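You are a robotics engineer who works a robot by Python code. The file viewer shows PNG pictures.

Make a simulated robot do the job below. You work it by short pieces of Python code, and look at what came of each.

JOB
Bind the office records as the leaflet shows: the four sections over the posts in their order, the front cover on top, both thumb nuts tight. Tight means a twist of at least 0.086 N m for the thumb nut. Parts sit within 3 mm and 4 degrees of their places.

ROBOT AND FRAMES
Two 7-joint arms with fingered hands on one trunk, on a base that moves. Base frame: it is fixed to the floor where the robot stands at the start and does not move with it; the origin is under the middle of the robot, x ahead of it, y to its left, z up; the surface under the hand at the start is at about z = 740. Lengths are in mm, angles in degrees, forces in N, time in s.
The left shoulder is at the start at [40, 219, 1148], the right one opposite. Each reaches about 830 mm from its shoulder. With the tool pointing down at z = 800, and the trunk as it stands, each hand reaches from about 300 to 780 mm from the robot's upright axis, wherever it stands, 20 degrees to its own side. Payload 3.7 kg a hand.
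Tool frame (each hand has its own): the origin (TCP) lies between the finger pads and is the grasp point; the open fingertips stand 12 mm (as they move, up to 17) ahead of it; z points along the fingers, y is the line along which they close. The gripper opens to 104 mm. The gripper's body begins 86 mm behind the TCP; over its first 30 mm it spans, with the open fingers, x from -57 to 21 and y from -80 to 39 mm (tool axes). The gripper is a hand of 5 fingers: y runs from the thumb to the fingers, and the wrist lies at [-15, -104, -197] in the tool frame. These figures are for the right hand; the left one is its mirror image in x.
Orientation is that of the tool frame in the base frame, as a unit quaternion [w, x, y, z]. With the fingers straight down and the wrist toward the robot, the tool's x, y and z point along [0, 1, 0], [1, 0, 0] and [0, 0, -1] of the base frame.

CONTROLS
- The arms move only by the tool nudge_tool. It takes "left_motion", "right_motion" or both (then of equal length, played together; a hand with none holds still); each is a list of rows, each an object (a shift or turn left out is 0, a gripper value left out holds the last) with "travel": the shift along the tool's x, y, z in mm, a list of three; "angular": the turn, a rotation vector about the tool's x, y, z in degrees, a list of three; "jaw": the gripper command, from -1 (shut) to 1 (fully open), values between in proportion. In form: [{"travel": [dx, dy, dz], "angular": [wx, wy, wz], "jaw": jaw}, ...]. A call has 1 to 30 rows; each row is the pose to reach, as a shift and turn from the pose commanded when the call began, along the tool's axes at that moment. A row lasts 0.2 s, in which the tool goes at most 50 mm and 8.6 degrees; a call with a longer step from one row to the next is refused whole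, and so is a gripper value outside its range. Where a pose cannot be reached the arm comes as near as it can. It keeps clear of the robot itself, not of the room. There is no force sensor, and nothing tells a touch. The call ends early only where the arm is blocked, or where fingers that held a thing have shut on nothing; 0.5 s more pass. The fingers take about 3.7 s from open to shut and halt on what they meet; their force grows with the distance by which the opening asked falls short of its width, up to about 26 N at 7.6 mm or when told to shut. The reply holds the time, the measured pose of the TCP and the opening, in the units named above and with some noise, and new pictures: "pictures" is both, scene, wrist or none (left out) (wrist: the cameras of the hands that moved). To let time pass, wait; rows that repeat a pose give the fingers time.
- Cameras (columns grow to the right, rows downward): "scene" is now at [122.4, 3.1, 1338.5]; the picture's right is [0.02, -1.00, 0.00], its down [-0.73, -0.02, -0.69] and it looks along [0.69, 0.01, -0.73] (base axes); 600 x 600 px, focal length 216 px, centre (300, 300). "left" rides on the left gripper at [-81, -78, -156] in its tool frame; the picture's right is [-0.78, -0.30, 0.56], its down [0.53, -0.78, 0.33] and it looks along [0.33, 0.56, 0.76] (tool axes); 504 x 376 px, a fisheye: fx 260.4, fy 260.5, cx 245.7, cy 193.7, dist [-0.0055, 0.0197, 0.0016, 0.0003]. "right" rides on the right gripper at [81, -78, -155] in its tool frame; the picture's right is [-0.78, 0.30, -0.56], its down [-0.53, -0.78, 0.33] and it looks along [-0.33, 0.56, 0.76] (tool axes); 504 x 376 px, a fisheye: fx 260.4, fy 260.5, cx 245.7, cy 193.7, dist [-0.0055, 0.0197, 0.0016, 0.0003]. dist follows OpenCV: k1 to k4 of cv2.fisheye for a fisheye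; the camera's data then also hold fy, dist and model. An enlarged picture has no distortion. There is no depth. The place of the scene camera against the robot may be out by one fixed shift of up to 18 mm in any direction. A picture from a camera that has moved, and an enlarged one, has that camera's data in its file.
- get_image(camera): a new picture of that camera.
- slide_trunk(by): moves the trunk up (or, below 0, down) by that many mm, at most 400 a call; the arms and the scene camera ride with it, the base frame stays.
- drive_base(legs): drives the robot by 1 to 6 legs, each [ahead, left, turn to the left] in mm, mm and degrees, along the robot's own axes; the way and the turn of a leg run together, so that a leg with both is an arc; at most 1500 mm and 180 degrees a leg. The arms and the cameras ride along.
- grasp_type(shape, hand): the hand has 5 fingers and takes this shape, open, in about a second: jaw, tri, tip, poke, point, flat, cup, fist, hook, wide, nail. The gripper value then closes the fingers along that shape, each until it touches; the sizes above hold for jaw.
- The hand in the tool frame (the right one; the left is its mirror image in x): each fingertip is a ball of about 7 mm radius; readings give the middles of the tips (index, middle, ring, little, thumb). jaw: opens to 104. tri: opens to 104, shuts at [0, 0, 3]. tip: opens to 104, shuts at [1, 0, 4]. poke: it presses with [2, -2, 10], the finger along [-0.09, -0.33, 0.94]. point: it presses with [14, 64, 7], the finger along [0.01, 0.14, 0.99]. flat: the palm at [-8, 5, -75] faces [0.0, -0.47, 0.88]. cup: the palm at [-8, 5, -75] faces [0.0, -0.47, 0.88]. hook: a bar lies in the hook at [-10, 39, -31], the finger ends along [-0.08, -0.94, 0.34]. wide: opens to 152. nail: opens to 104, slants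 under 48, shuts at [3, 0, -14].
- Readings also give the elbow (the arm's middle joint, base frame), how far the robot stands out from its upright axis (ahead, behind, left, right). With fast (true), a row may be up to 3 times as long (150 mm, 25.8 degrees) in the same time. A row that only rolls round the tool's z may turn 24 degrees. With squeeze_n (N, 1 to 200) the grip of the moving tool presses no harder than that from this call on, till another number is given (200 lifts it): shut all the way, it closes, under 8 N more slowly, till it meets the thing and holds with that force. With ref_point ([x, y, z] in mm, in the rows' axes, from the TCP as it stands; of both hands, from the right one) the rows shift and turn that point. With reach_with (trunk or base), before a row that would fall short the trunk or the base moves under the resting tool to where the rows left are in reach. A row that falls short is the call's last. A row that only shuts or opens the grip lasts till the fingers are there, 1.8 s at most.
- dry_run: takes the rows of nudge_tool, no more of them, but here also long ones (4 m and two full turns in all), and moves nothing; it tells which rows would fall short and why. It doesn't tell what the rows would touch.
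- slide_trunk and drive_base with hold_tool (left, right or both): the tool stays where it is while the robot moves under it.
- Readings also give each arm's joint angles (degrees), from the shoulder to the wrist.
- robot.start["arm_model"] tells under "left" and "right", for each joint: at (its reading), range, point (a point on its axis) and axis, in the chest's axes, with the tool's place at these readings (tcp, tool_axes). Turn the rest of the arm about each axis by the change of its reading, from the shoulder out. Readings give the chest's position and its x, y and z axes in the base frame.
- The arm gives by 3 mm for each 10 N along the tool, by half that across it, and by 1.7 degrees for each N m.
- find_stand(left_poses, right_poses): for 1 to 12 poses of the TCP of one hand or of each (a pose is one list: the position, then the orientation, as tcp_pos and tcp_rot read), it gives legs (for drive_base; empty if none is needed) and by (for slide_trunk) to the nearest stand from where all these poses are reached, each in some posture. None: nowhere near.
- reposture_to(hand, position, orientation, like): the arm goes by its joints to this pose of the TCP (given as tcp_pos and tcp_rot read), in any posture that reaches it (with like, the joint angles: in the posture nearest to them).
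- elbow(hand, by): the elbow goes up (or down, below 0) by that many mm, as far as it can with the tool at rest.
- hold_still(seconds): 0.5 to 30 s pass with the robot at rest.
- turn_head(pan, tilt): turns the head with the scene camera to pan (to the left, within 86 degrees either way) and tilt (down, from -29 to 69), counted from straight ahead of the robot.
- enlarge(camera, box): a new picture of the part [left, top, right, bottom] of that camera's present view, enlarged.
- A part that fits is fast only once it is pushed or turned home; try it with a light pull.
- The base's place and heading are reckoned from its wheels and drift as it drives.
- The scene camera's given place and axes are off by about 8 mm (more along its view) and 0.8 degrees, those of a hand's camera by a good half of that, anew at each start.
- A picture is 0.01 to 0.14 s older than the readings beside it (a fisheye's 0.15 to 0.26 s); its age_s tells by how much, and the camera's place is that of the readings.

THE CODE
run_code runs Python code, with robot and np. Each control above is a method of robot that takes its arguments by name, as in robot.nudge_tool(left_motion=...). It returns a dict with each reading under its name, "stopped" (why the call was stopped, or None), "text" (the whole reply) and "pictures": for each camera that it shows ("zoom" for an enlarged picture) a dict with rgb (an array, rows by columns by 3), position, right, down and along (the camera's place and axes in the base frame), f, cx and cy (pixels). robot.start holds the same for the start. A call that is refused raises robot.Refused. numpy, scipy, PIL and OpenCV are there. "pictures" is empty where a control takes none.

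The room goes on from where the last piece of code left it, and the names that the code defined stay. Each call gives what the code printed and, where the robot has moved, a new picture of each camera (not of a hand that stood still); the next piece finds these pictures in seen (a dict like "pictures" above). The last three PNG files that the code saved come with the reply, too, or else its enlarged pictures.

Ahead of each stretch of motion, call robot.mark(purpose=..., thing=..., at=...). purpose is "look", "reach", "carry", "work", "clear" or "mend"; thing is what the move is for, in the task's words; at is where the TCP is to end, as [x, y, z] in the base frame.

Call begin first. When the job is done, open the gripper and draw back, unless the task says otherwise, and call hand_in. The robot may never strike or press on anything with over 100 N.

Request:
begin()

```text
The code runs in /workdir/runs/start0.
time: 0.0
left_tcp_pos: [450.5, 294.4, 1089.2]
left_tcp_rot: [0.0, 0.708, 0.707, -0.002]
left_grip_width: 103.6
left_shape: jaw
left_fingertips: [[-6.7, 57.9, 3.3], [11.2, 59.3, 3.5], [27.7, 59.6, -0.4], [43.1, 57.3, -20.1], [-0.1, -58.9, 2.0]]
left_joint angles: [71.2, 61.8, -36.9, 118.8, 70.0, -101.4, 43.3]
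left_elbow: [197.3, 492.3, 1113.2]
right_tcp_pos: [560.4, -152.6, 994.2]
right_tcp_rot: [-0.001, 0.707, 0.707, -0.001]
right_grip_width: 103.8
right_shape: jaw
right_fingertips: [[6.2, 57.8, 2.9], [-11.0, 59.5, 4.5], [-28.1, 59.0, 0.1], [-43.0, 56.3, -18.9], [0.0, -58.9, 2.1]]
right_joint angles: [81.2, 38.9, -69.8, 101.2, 54.2, -85.9, 57.2]
right_elbow: [298.7, -405.1, 1116.5]
trunk travel left (down, up): [-385.0, 86.0]
robot x, y, heading: [-0.8, -3.3, -0.1]
stands out: [636.0, 353.0, 572.0, 477.0]
chest position: [2.7, 2.2, 1147.0]
chest axes: [[1.0, 0.0, -0.0022], [0.0, 1.0, -0.0007], [0.0022, 0.0007, 1.0]]
head pan, tilt: [1.3, 46.6]
at 0 s; pictures: scene, right, left
```

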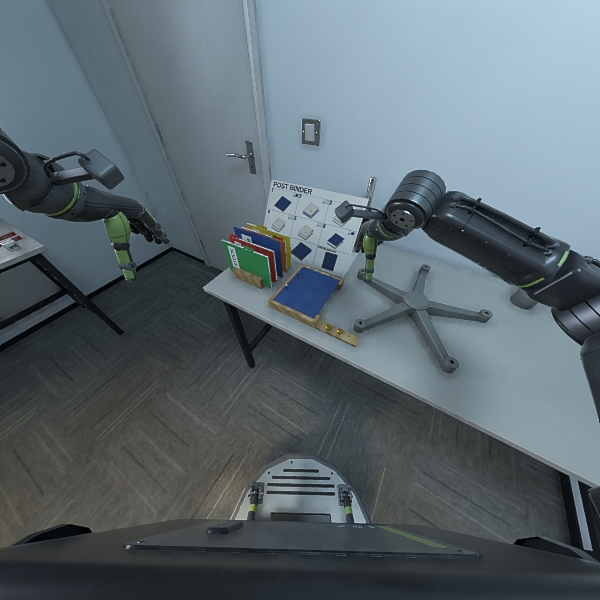

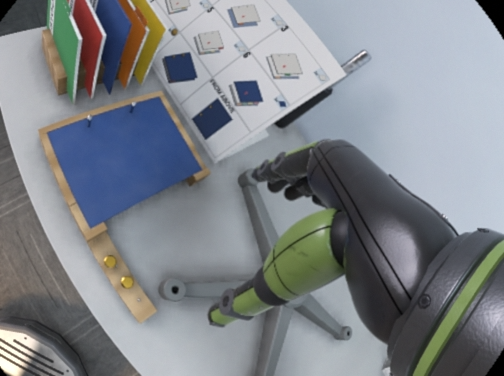

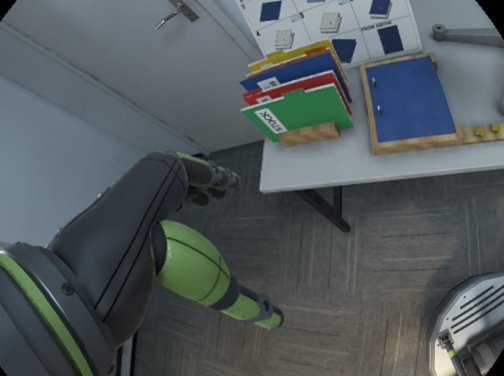

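```python
from PIL import Image
import json
print(robot.start.keys())
print(robot.start['arm_model'])
for k,v in robot.start['pictures'].items():
    print(k,{a:b for a,b in v.items() if a!='rgb'})
def zoom(cam,box,name):
    r=robot.enlarge(camera=cam,box=box)
    p=r['pictures']['zoom']
    Image.fromarray(np.asarray(p['rgb']).astype('uint8')).save(name)
    return p
z1=zoom('scene',[260,175,370,285],'z1.png')
print({a:b for a,b in z1.items() if a!='rgb'},z1['rgb'].shape)
z2=zoom('scene',[210,210,310,310],'z2.png')
z3=zoom('scene',[265,255,365,355],'z3.png')
```

```text
dict_keys(['stopped', 'text', 'time', 'left_tcp_pos', 'left_tcp_rot', 'left_grip_width', 'left_shape', 'left_fingertips', 'left_joint angles', 'left_elbow', 'right_tcp_pos', 'right_tcp_rot', 'right_grip_width', 'right_shape', 'right_fingertips', 'right_joint angles', 'right_elbow', 'trunk travel left (down, up)', 'robot x, y, heading', 'stands out', 'chest position', 'chest axes', 'head pan, tilt', 'pictures', 'arm_model'])
{'left': {'at': [71.19, 61.82, -36.87, 118.76, 69.97, -101.36, 43.33], 'range': [[-66.0, 170.0], [-23.0, 147.0], [-147.0, 147.0], [2.0, 144.0], [-164.0, 164.0], [-115.0, 115.0], [-172.0, 172.0]], 'point': [[37.5, 149.9, 0.8], [37.5, 218.4, 0.8], [80.1, 302.3, -13.5], [194.6, 492.4, -35.2], [251.7, 442.0, 22.9], [341.1, 308.1, 140.0], [374.3, 308.0, 96.2]], 'axis': [[0.0, -1.0, -0.0007], [0.3204, -0.0006, 0.9473], [-0.4473, -0.8816, 0.1507], [0.4759, -0.3772, -0.7945], [-0.4486, 0.6729, -0.5882], [-0.5478, -0.727, -0.4139], [-0.604, 0.0013, 0.797]], 'slides': [False, False, False, False, False, False, False], 'tcp': [446.0, 292.8, -56.9], 'tool_axes': [[0.0013, 1.0, -0.0007], [1.0, -0.0013, 0.0027], [0.0027, -0.0007, -1.0]]}, 'right': {'at': [81.17, 38.93, -69.81, 101.16, 54.2, -85.89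, 57.17], 'range': [[-66.0, 170.0], [-23.0, 147.0], [-147.0, 147.0], [2.0, 144.0], [-164.0, 164.0], [-115.0, 115.0], [-172.0, 172.0]], 'point': [[37.5, -151.4, 0.6], [37.5, -219.9, 0.5], [110.7, -279.7, -10.7], [294.2, -404.6, -31.9], [356.1, -335.6, -7.9], [450.6, -168.8, 45.9], [483.8, -168.8, 2.1]], 'axis': [[0.0, -1.0, -0.0007], [-0.1514, 0.0007, -0.9885], [0.7689, -0.6283, -0.1182], [-0.0723, -0.2691, 0.9604], [0.4744, 0.8378, 0.2704], [0.6693, -0.5428, 0.5074], [0.6044, 0.0005, -0.7967]], 'slides': [False, False, False, False, False, False, False], 'tcp': [555.7, -153.7, -151.0], 'tool_axes': [[0.0002, 1.0, 0.0008], [1.0, -0.0002, 0.0032], [0.0032, 0.0008, -1.0]]}}
scene {'position': array([ 122.4,    3.1, 1338.5]), 'right': array([ 2.210e-02, -9.998e-01,  6.000e-04]), 'down': array([-0.7278, -0.0165, -0.6855]), 'along': array([ 0.6854,  0.0147, -0.728 ]), 'f': 215.5, 'cx': 300.0, 'cy': 300.0, 'age_s': 0.023}
right {'position': array([ 483.7,  -71.8, 1150.5]), 'right': array([ 0.296 , -0.7754,  0.5579]), 'down': array([-0.7776, -0.5347, -0.3306]), 'along': array([ 0.5547, -0.336 , -0.7612]), 'f': 260.4, 'cx': 245.7, 'cy': 193.7, 'fy': 260.5, 'dist': array([-0.0055,  0.0197,  0.0016,  0.0003]), 'model': 'fisheye', 'age_s': 0.235}
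left {'position': array([ 373.1,  213.8, 1241.5]), 'right': array([-0.2982, -0.7763, -0.5554]), 'down': array([-0.7778,  0.5349, -0.3301]), 'along': array([ 0.5533,  0.3335, -0.7633]), 'f': 260.4, 'cx': 245.7, 'cy': 193.7, 'fy': 260.5, 'dist': array([-0.0055,  0.0197,  0.0016,  0.0003]), 'model': 'fisheye', 'age_s': 0.191}
{'position': array([ 122.4,    3.1, 1338.5]), 'right': array([ 2.210e-02, -9.998e-01,  6.000e-04]), 'down': array([-0.7278, -0.0165, -0.6855]), 'along': array([ 0.6854,  0.0147, -0.728 ]), 'f': 1175.2, 'cx': 218.2, 'cy': 681.8, 'age_s': 0.023} (600, 600, 3)
at 0 s; pictures: z1.png, z2.png, z3.png
```

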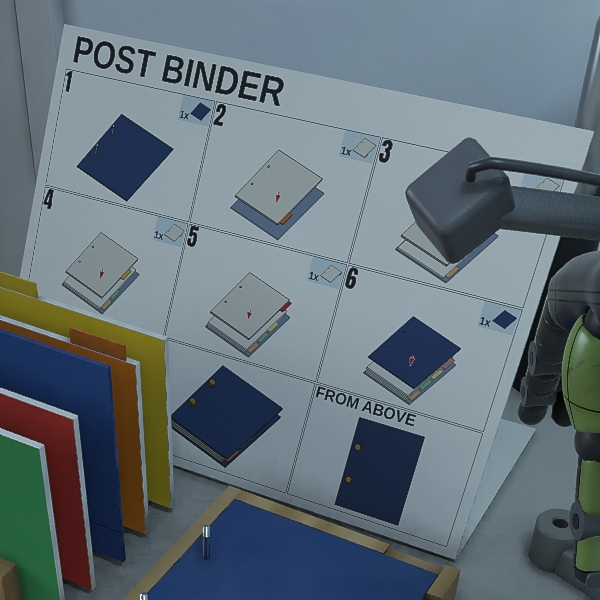

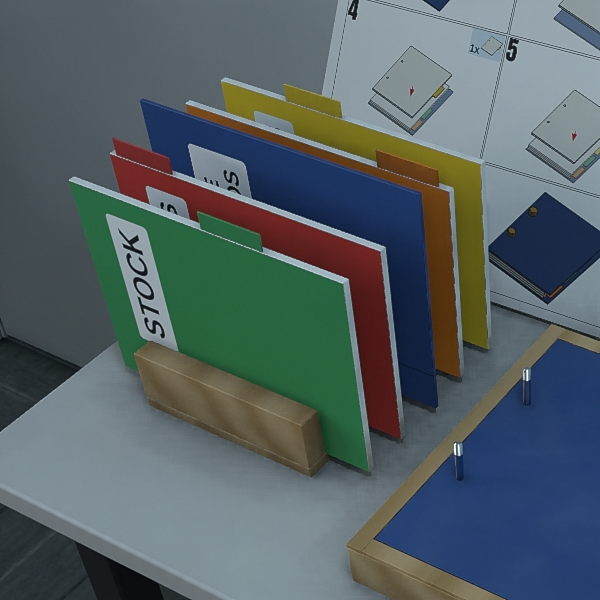

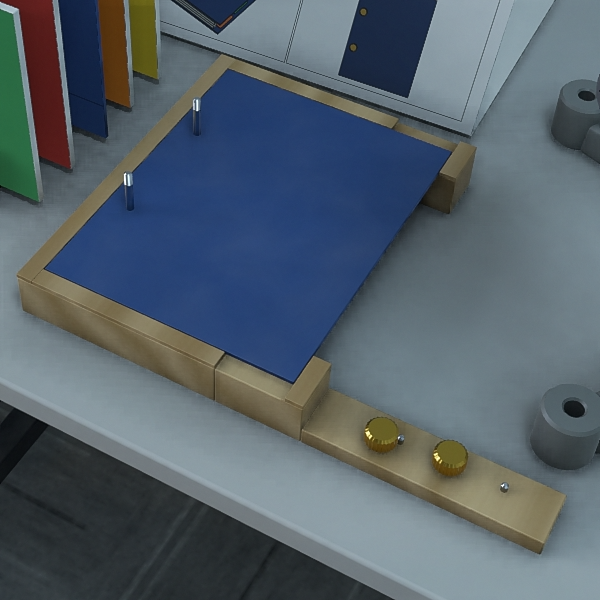

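```python
def zoomraw(cam,box):
    r=robot.enlarge(camera=cam,box=box)
    return r['pictures']['zoom']
ims=[]
for c in [(283,204),(311,210),(341,219),(278,225),(306,232),(336,240),(301,251),(330,261)]:
    p=zoomraw('scene',[c[0]-17,c[1]-17,c[0]+17,c[1]+17])
    ims.append(Image.fromarray(p['rgb'].astype('uint8')).resize((500,500)))
W=Image.new('RGB',(1500,1500))
for i,m in enumerate(ims): W.paste(m,((i%3)*500,(i//3)*500))
W.save('z1.png')
z4=zoom('right',[140,0,330,160],'z2.png')
print({a:b for a,b in z4.items() if a!='rgb'},z4['rgb'].shape)
z5=zoom('left',[230,0,420,160],'z3.png')
```

```text
{'position': array([ 483.7,  -71.8, 1150.5]), 'right': array([ 0.296 , -0.7754,  0.5579]), 'down': array([-0.7776, -0.5347, -0.3306]), 'along': array([ 0.5547, -0.336 , -0.7612]), 'f': 529.0, 'cx': 283.4, 'cy': 546.1, 'age_s': 0.235} (504, 504, 3)
at 0 s; pictures: z1.png, z2.png, z3.png
```

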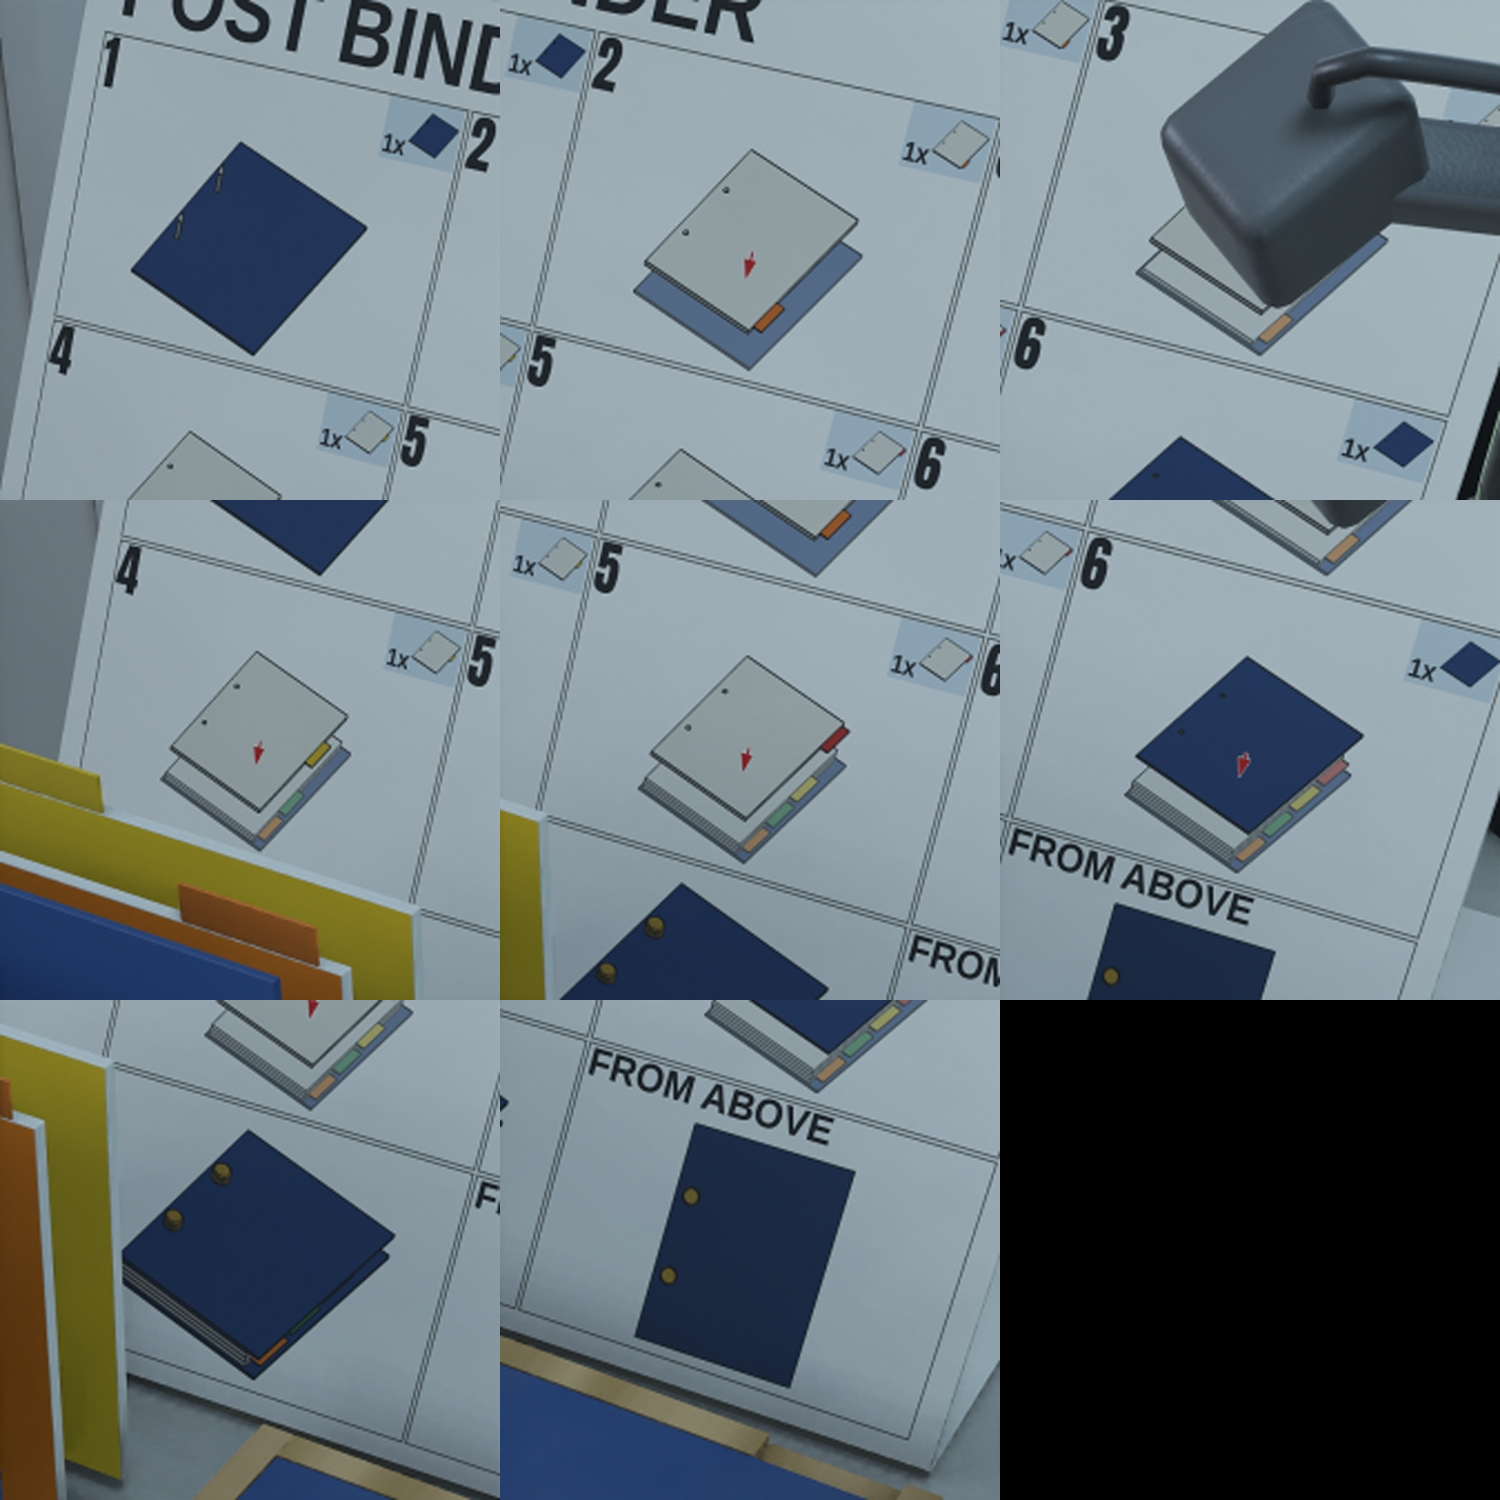

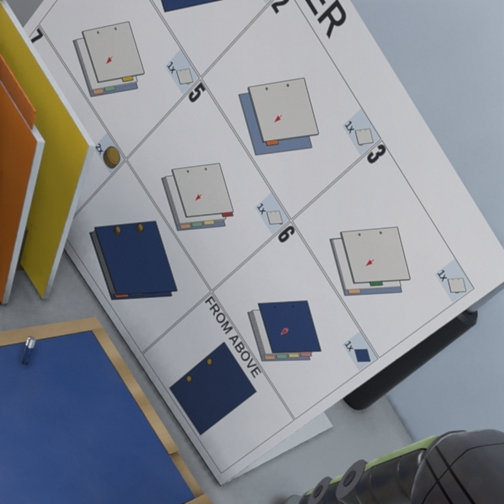

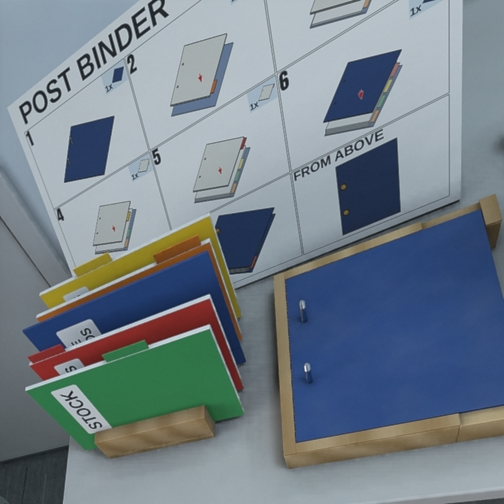

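```python
import cv2, pickle
from scipy.spatial.transform import Rotation as Rot
from scipy.optimize import least_squares
np.set_printoptions(precision=2,suppress=True)
def save(p,name,scale=1):
    im=Image.fromarray(np.asarray(p['rgb']).astype('uint8'))
    if scale!=1: im=im.resize((int(im.width*scale),int(im.height*scale)),Image.BICUBIC)
    im.save(name)
a1=zoomraw('scene',[275,260,315,300]); save(a1,'z1.png')
a2=zoomraw('scene',[315,310,360,355]); save(a2,'z2.png')
a3=zoomraw('right',[80,235,170,325]); save(a3,'z3.png',2)
for p in (a1,a2,a3): print({a:b for a,b in p.items() if a!='rgb'})
```

```text
{'position': array([ 122.4,    3.1, 1338.5]), 'right': array([ 0.02, -1.  ,  0.  ]), 'down': array([-0.73, -0.02, -0.69]), 'along': array([ 0.69,  0.01, -0.73]), 'f': 3231.9, 'cx': 375.0, 'cy': 600.0, 'age_s': 0.023}
{'position': array([ 122.4,    3.1, 1338.5]), 'right': array([ 0.02, -1.  ,  0.  ]), 'down': array([-0.73, -0.02, -0.69]), 'along': array([ 0.69,  0.01, -0.73]), 'f': 2872.8, 'cx': -200.0, 'cy': -133.3, 'age_s': 0.023}
{'position': array([ 483.7,  -71.8, 1150.5]), 'right': array([ 0.3 , -0.78,  0.56]), 'down': array([-0.78, -0.53, -0.33]), 'along': array([ 0.55, -0.34, -0.76]), 'f': 974.0, 'cx': 797.9, 'cy': -144.4, 'age_s': 0.235}
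at 0 s; pictures: z1.png, z2.png, z3.png
```

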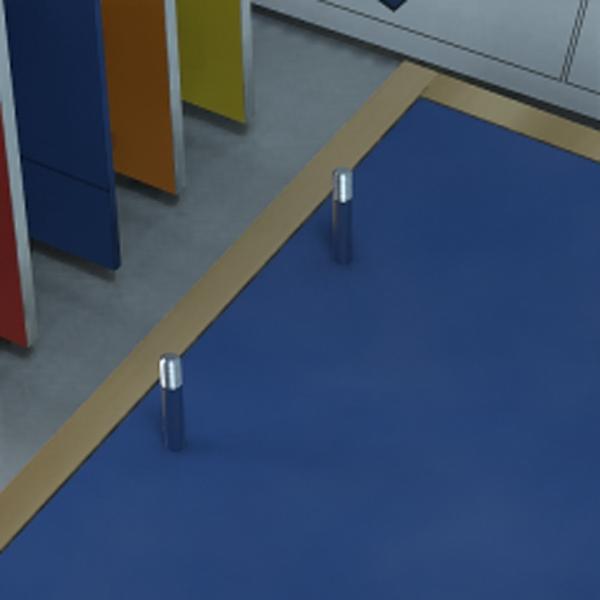

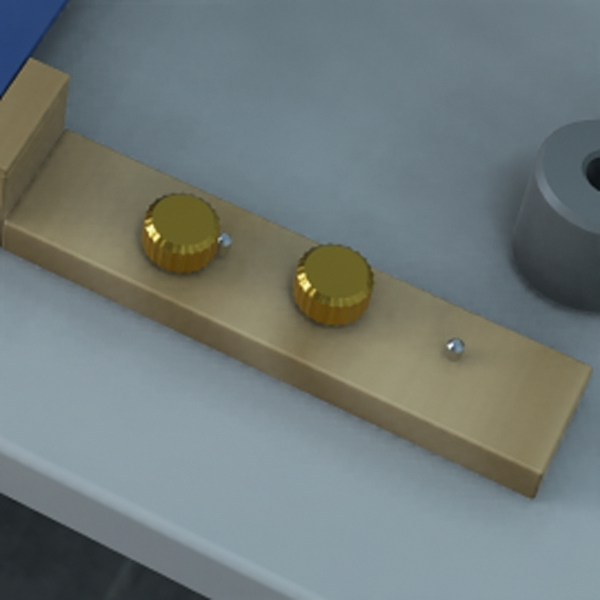

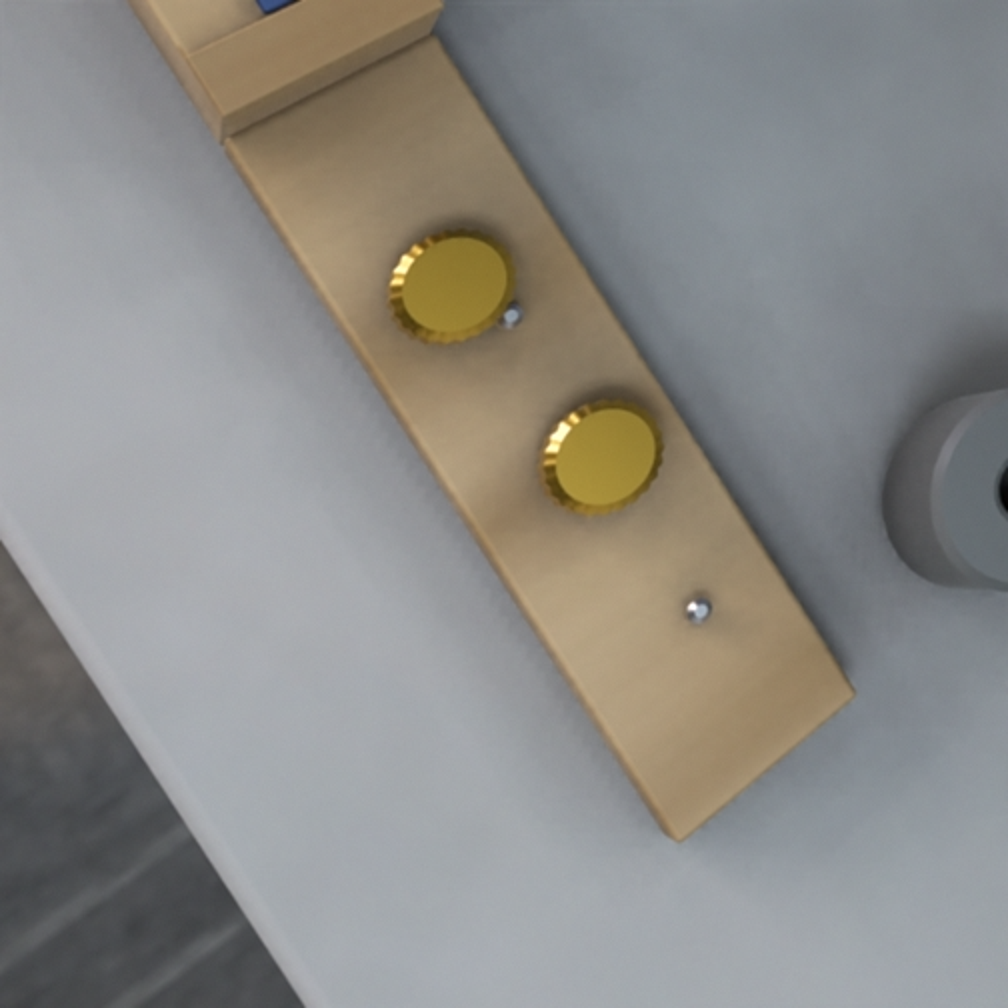

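```python
S0=zoomraw('scene',[265,255,365,355]); save(S0,'z1.png',2)
R0=zoomraw('right',[30,80,220,250]); save(R0,'z2.png',2)
L0=zoomraw('left',[350,35,504,165]); save(L0,'z3.png',2)
for p in (S0,R0,L0): print({a:b for a,b in p.items() if a!='rgb'},p['rgb'].shape)
```

```text
{'position': array([ 122.4,    3.1, 1338.5]), 'right': array([ 0.02, -1.  ,  0.  ]), 'down': array([-0.73, -0.02, -0.69]), 'along': array([ 0.69,  0.01, -0.73]), 'f': 1292.8, 'cx': 210.0, 'cy': 270.0, 'age_s': 0.023} (600, 600, 3)
{'position': array([ 483.7,  -71.8, 1150.5]), 'right': array([ 0.3 , -0.78,  0.56]), 'down': array([-0.78, -0.53, -0.33]), 'along': array([ 0.55, -0.34, -0.76]), 'f': 467.9, 'cx': 550.3, 'cy': 329.7, 'age_s': 0.235} (504, 504, 3)
{'position': array([ 373.1,  213.8, 1241.5]), 'right': array([-0.3 , -0.78, -0.56]), 'down': array([-0.78,  0.53, -0.33]), 'along': array([ 0.55,  0.33, -0.76]), 'f': 248.6, 'cx': -29.3, 'cy': 532.9, 'age_s': 0.191} (504, 504, 3)
at 0 s; pictures: z1.png, z2.png, z3.png
```

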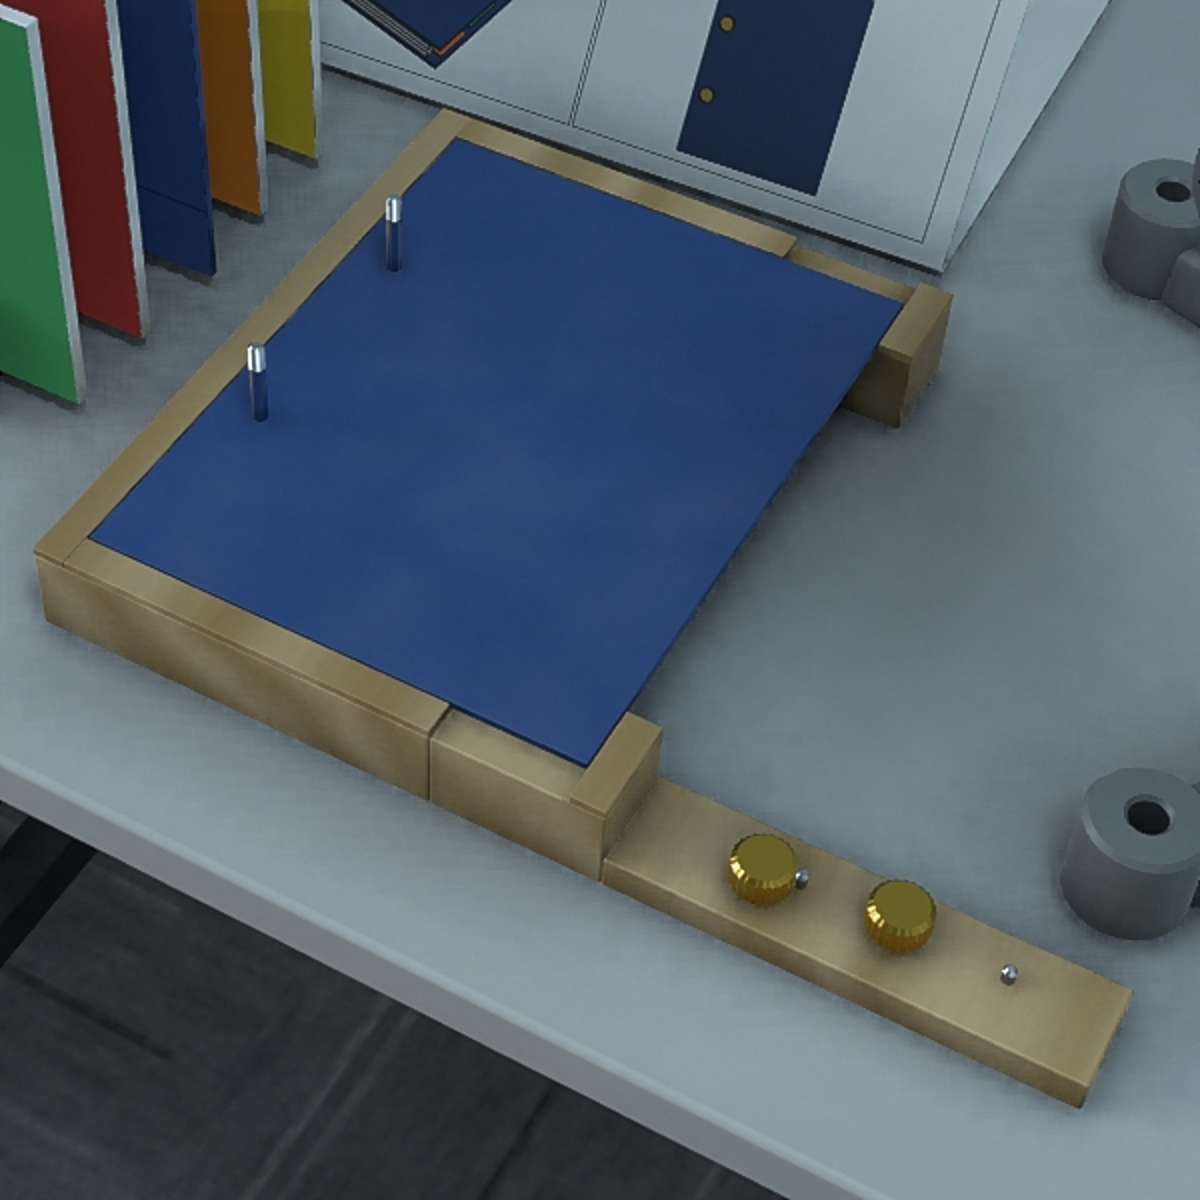

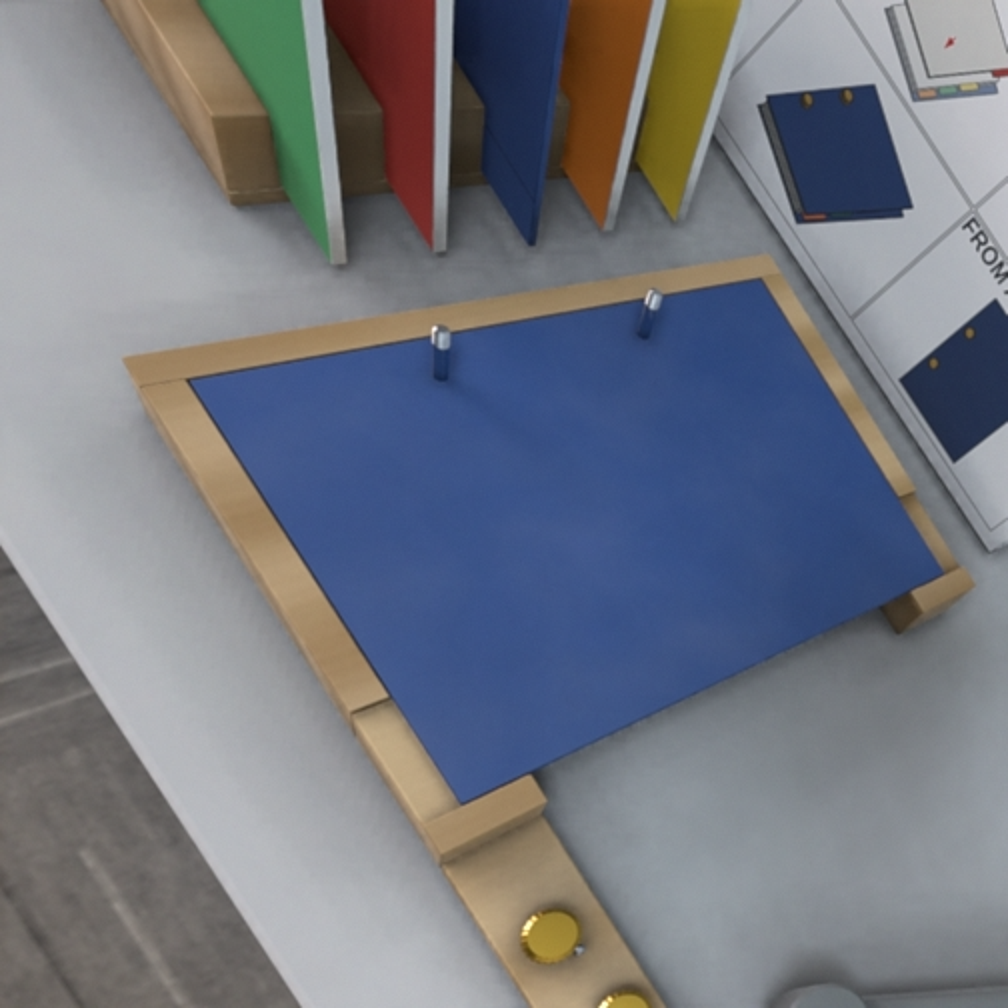

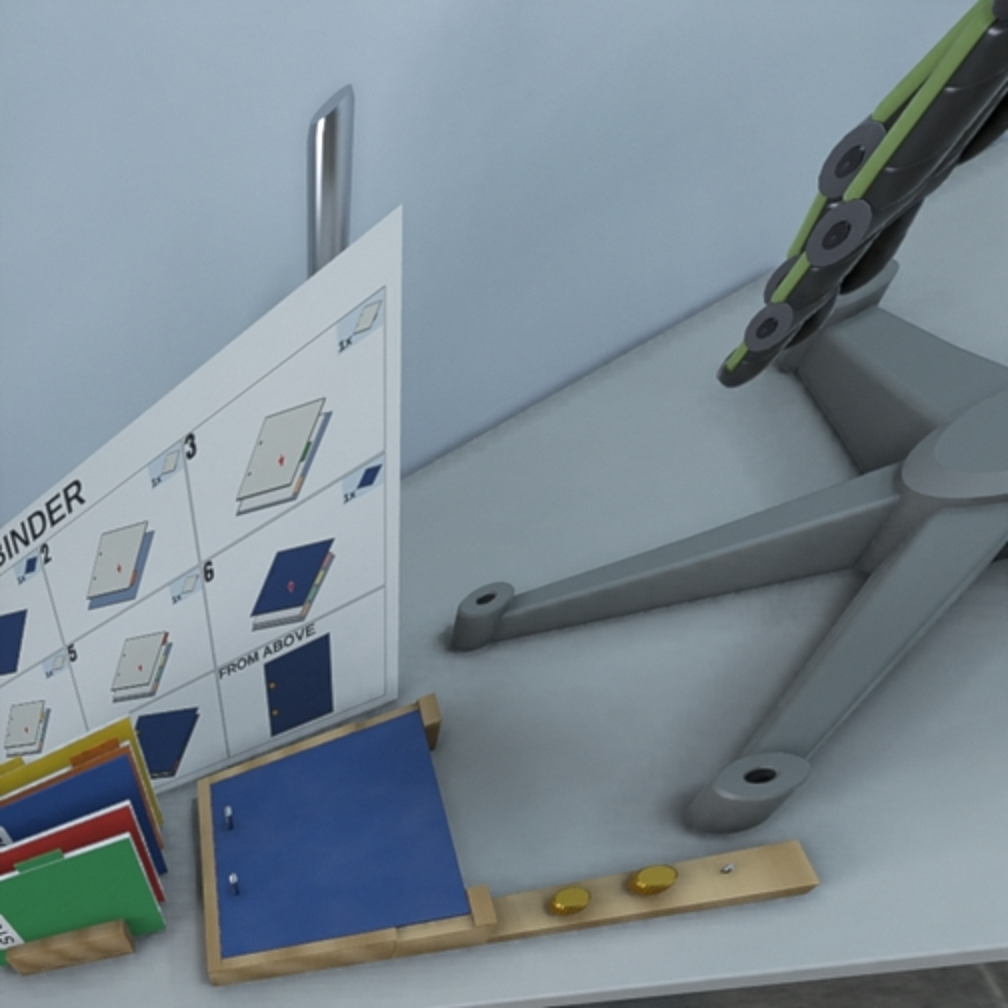

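```python
def ray(p,px,scale=1):
    u,v=px[0]/scale,px[1]/scale
    if p.get('model')=='fisheye':
        K=np.array([[p['f'],0,p['cx']],[0,p['fy'],p['cy']],[0,0,1]])
        x,y=cv2.fisheye.undistortPoints(np.array([[[u,v]]],float),K,np.array(p['dist'],float))[0,0]
    else:
        x,y=(u-p['cx'])/p['f'],(v-p['cy'])/p['f']
    d=x*np.array(p['right'])+y*np.array(p['down'])+np.array(p['along'])
    return np.array(p['position'],float),d/np.linalg.norm(d)
def tri(rays):
    A=np.zeros((3,3));b=np.zeros(3)
    for o,d in rays:
        M=np.eye(3)-np.outer(d,d);A+=M;b+=M@o
    x=np.linalg.solve(A,b)
    return x,[float(np.linalg.norm(np.cross(x-o,d))) for o,d in rays]
def onz(r,z):
    o,d=r; return o+d*(z-o[2])/d[2]
pts={'cNL':((89,538),(190,379),(223,956)),
'cFL':((457,138),(761,279),(210,784)),
'cFR':((903,304),(944,573),(418,710)),
'cNR':((586,763),(461,802),(471,914)),
'postN_base':((261,416),(441,376),(236,892)),
'postF_base':((394,266),(645,335),(231,827)),
'postN_top':((256,348),(440,330),(233,877)),
'postF_top':((393,198),(655,293),(227,809)),
'nut1':((765,857),(551,935),(571,897)),
'stripFR':((1131,992),None,(797,842)),
'stripNR':((1087,1087),None,(818,881)),
'frameNL':((33,552),(123,358),(208,965)),
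'frameNLbot':((47,620),None,(214,983)),
'chairN':((1149,817),None,(760,775)),
'chairF':((1173,190),None,(485,598)),
'leafR':((942,272),(991,548),(398,698)),
}
for k,v in pts.items():
    rs=[ray(p,px,2) for p,px in zip((S0,R0,L0),v) if px]
    x,e=tri(rs); print(k,x,np.round(e,1), tri(rs[1:])[0] if len(rs)==3 else '')
S1=zoomraw('scene',[210,210,310,310]); save(S1,'z1.png',2)
R1=zoomraw('right',[30,0,180,120]); save(R1,'z2.png',2)
L1=zoomraw('left',[235,30,365,160]); save(L1,'z3.png',2)
```

```text
cNL [635.36 109.09 782.39] [7.1 4.  7.3] [637.33 109.07 771.11]
cFL [822.29   4.36 782.43] [9.3 3.9 9.6] [829.35   2.45 768.24]
cFR [ 740.02 -137.72  783.78] [8.4 3.8 9.5] [ 750.07 -145.56  763.22]
cNR [555.2  -33.08 780.93] [7.3 4.  8.7] [556.66 -36.17 763.16]
postN_base [687.09  62.59 781.8 ] [7.8 4.  7.7] [690.68  62.04 768.74]
postF_base [756.23  23.45 782.48] [8.6 4.2 8.6] [762.02  21.72 768.29]
postN_top [686.54  63.41 809.07] [8.8 3.9 9.5] [690.14  63.23 795.74]
postF_top [756.36  24.28 809.6 ] [9.3 3.9 9.5] [761.81  22.99 795.98]
nut1 [532.06 -80.34 772.27] [6.6 3.6 7.7] [532.97 -85.03 753.83]
stripFR [ 496.62 -169.67  765.81] [7. 7.] 
stripNR [ 470.54 -155.34  764.01] [5.6 5.6] 
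frameNL [631.88 124.55 782.44] [5.5 3.7 3.8] [633.22 124.1  774.47]
frameNLbot [619.71 126.01 768.29] [4.5 4.5] 
chairN [ 536.48 -176.86  788.36] [6.7 6.7] 
chairF [ 790.2  -227.34  791.88] [8.3 8.3] 
leafR [ 786.86 -158.98  758.05] [ 7.7  3.5 10.1] [ 796.94 -166.29  739.44]
at 0 s; pictures: z1.png, z2.png, z3.png
```

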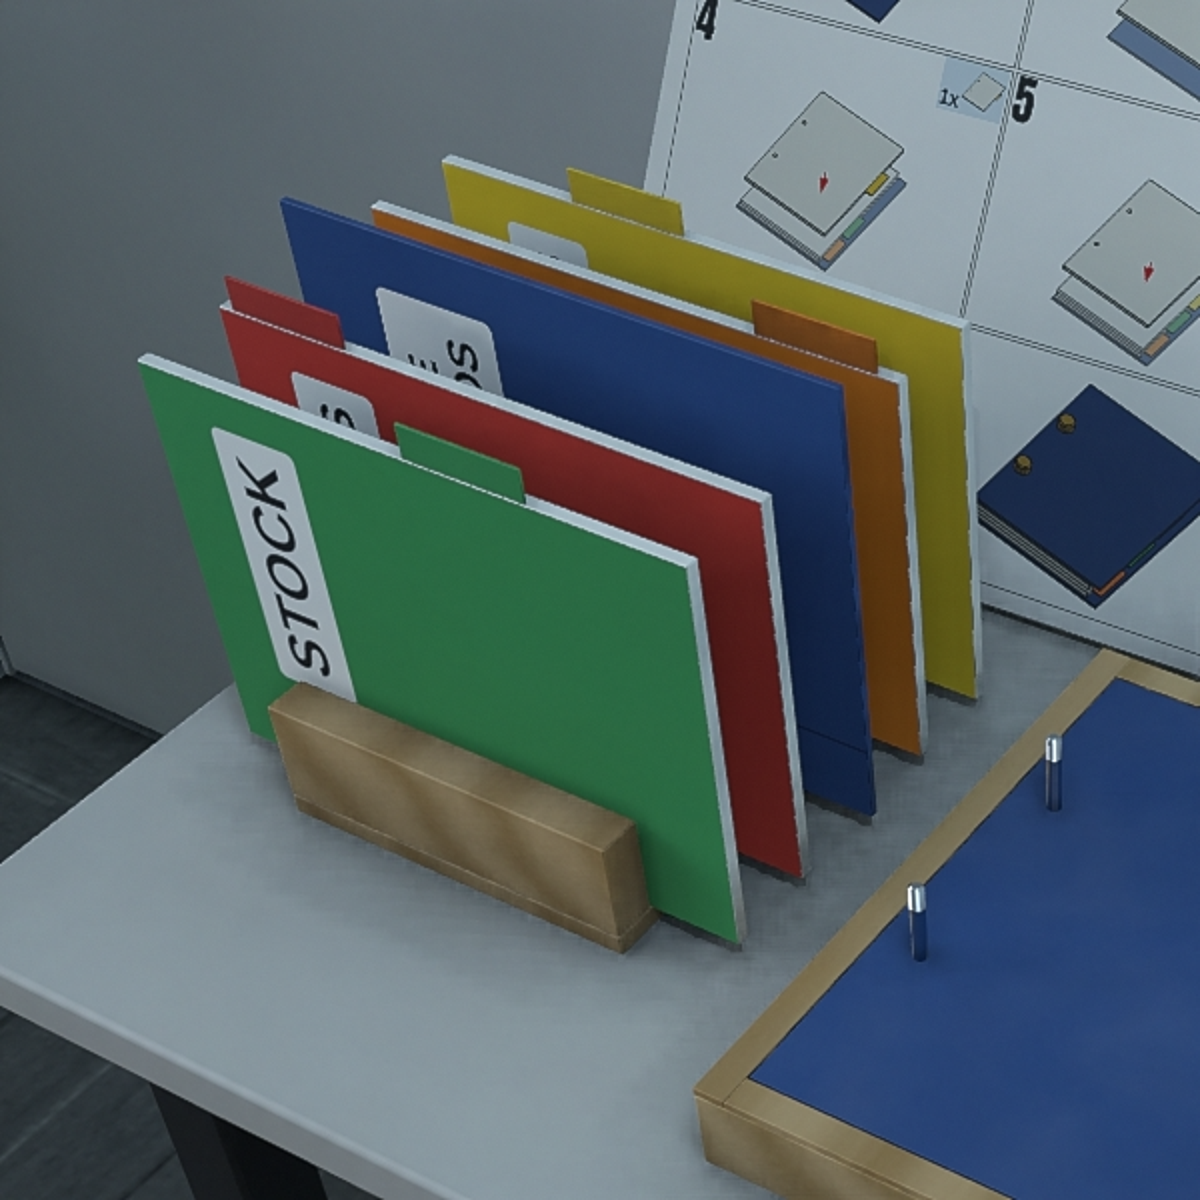

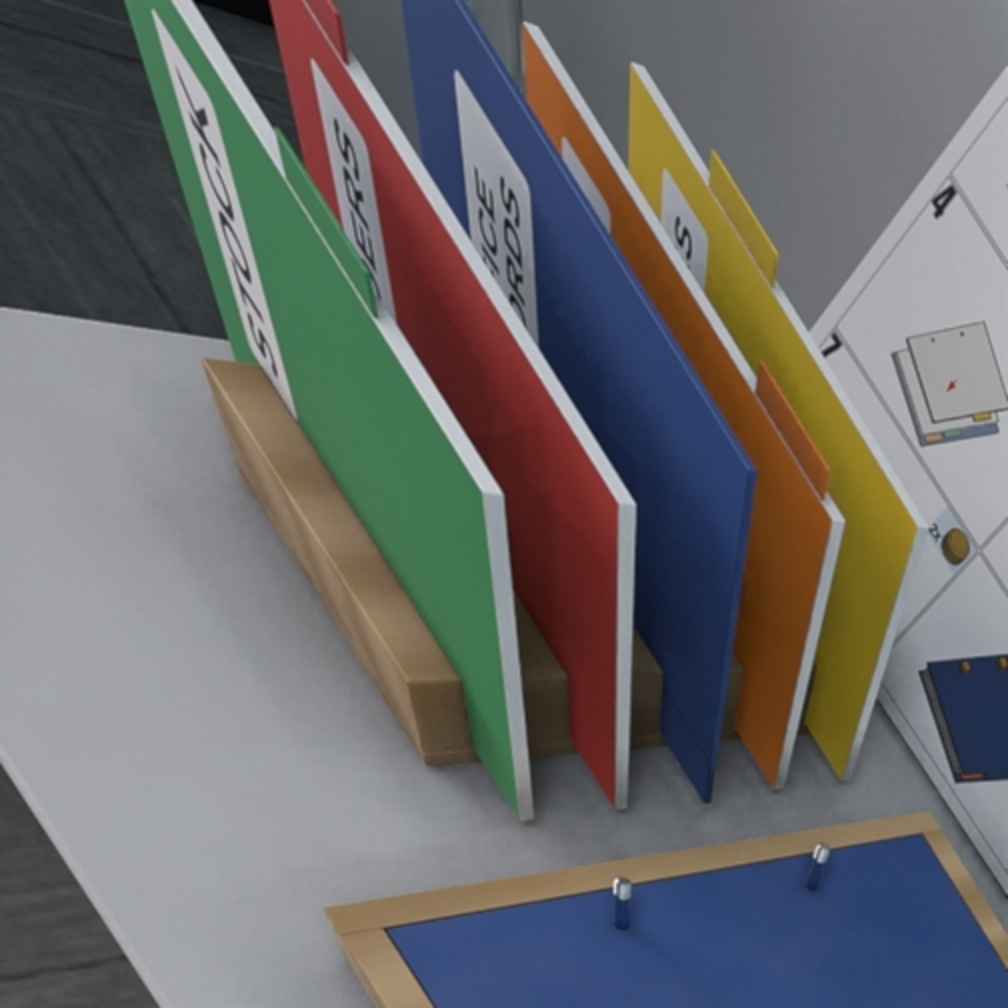

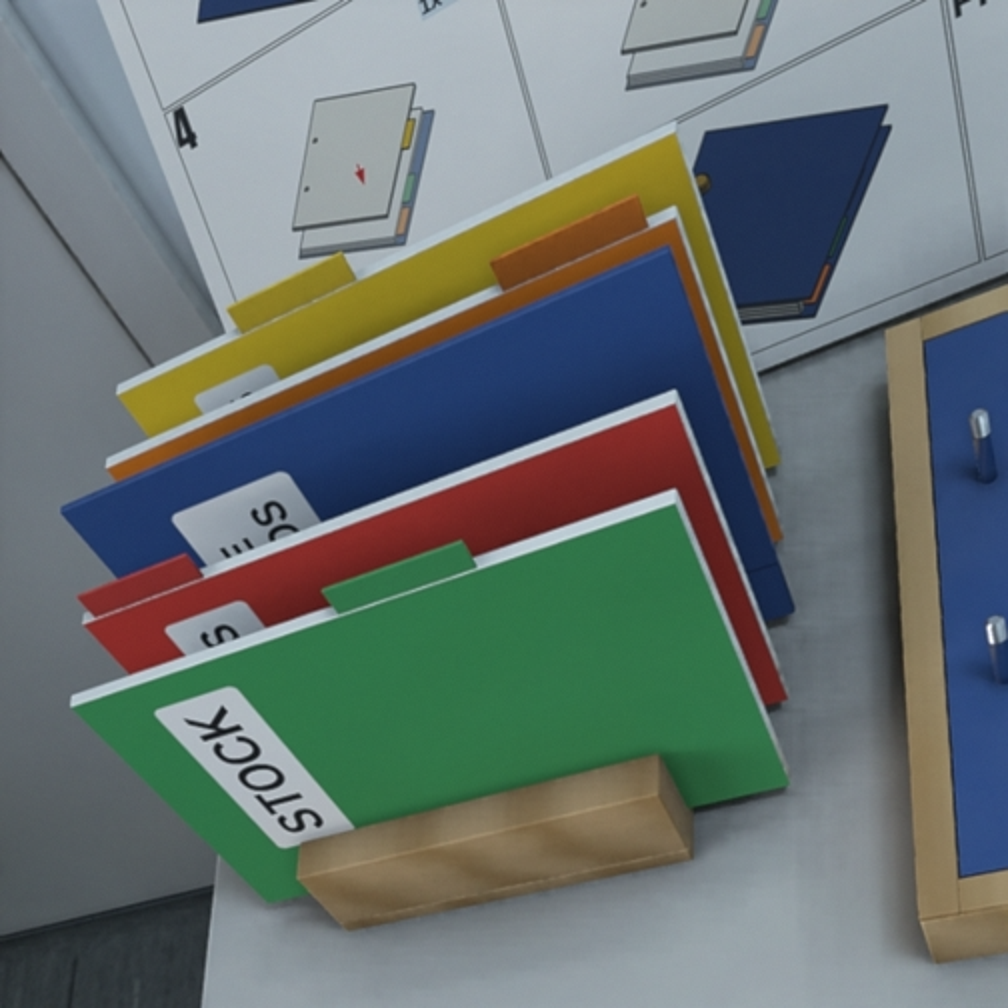

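```python
H1=zoomraw('scene',[90,190,190,290]); save(H1,'z1.png',2)
H2=zoomraw('right',[195,130,375,340]); save(H2,'z2.png',2)
H3=zoomraw('scene',[325,195,415,285]); save(H3,'z3.png',2)
```

```text
at 0 s; pictures: z1.png, z2.png, z3.png
```

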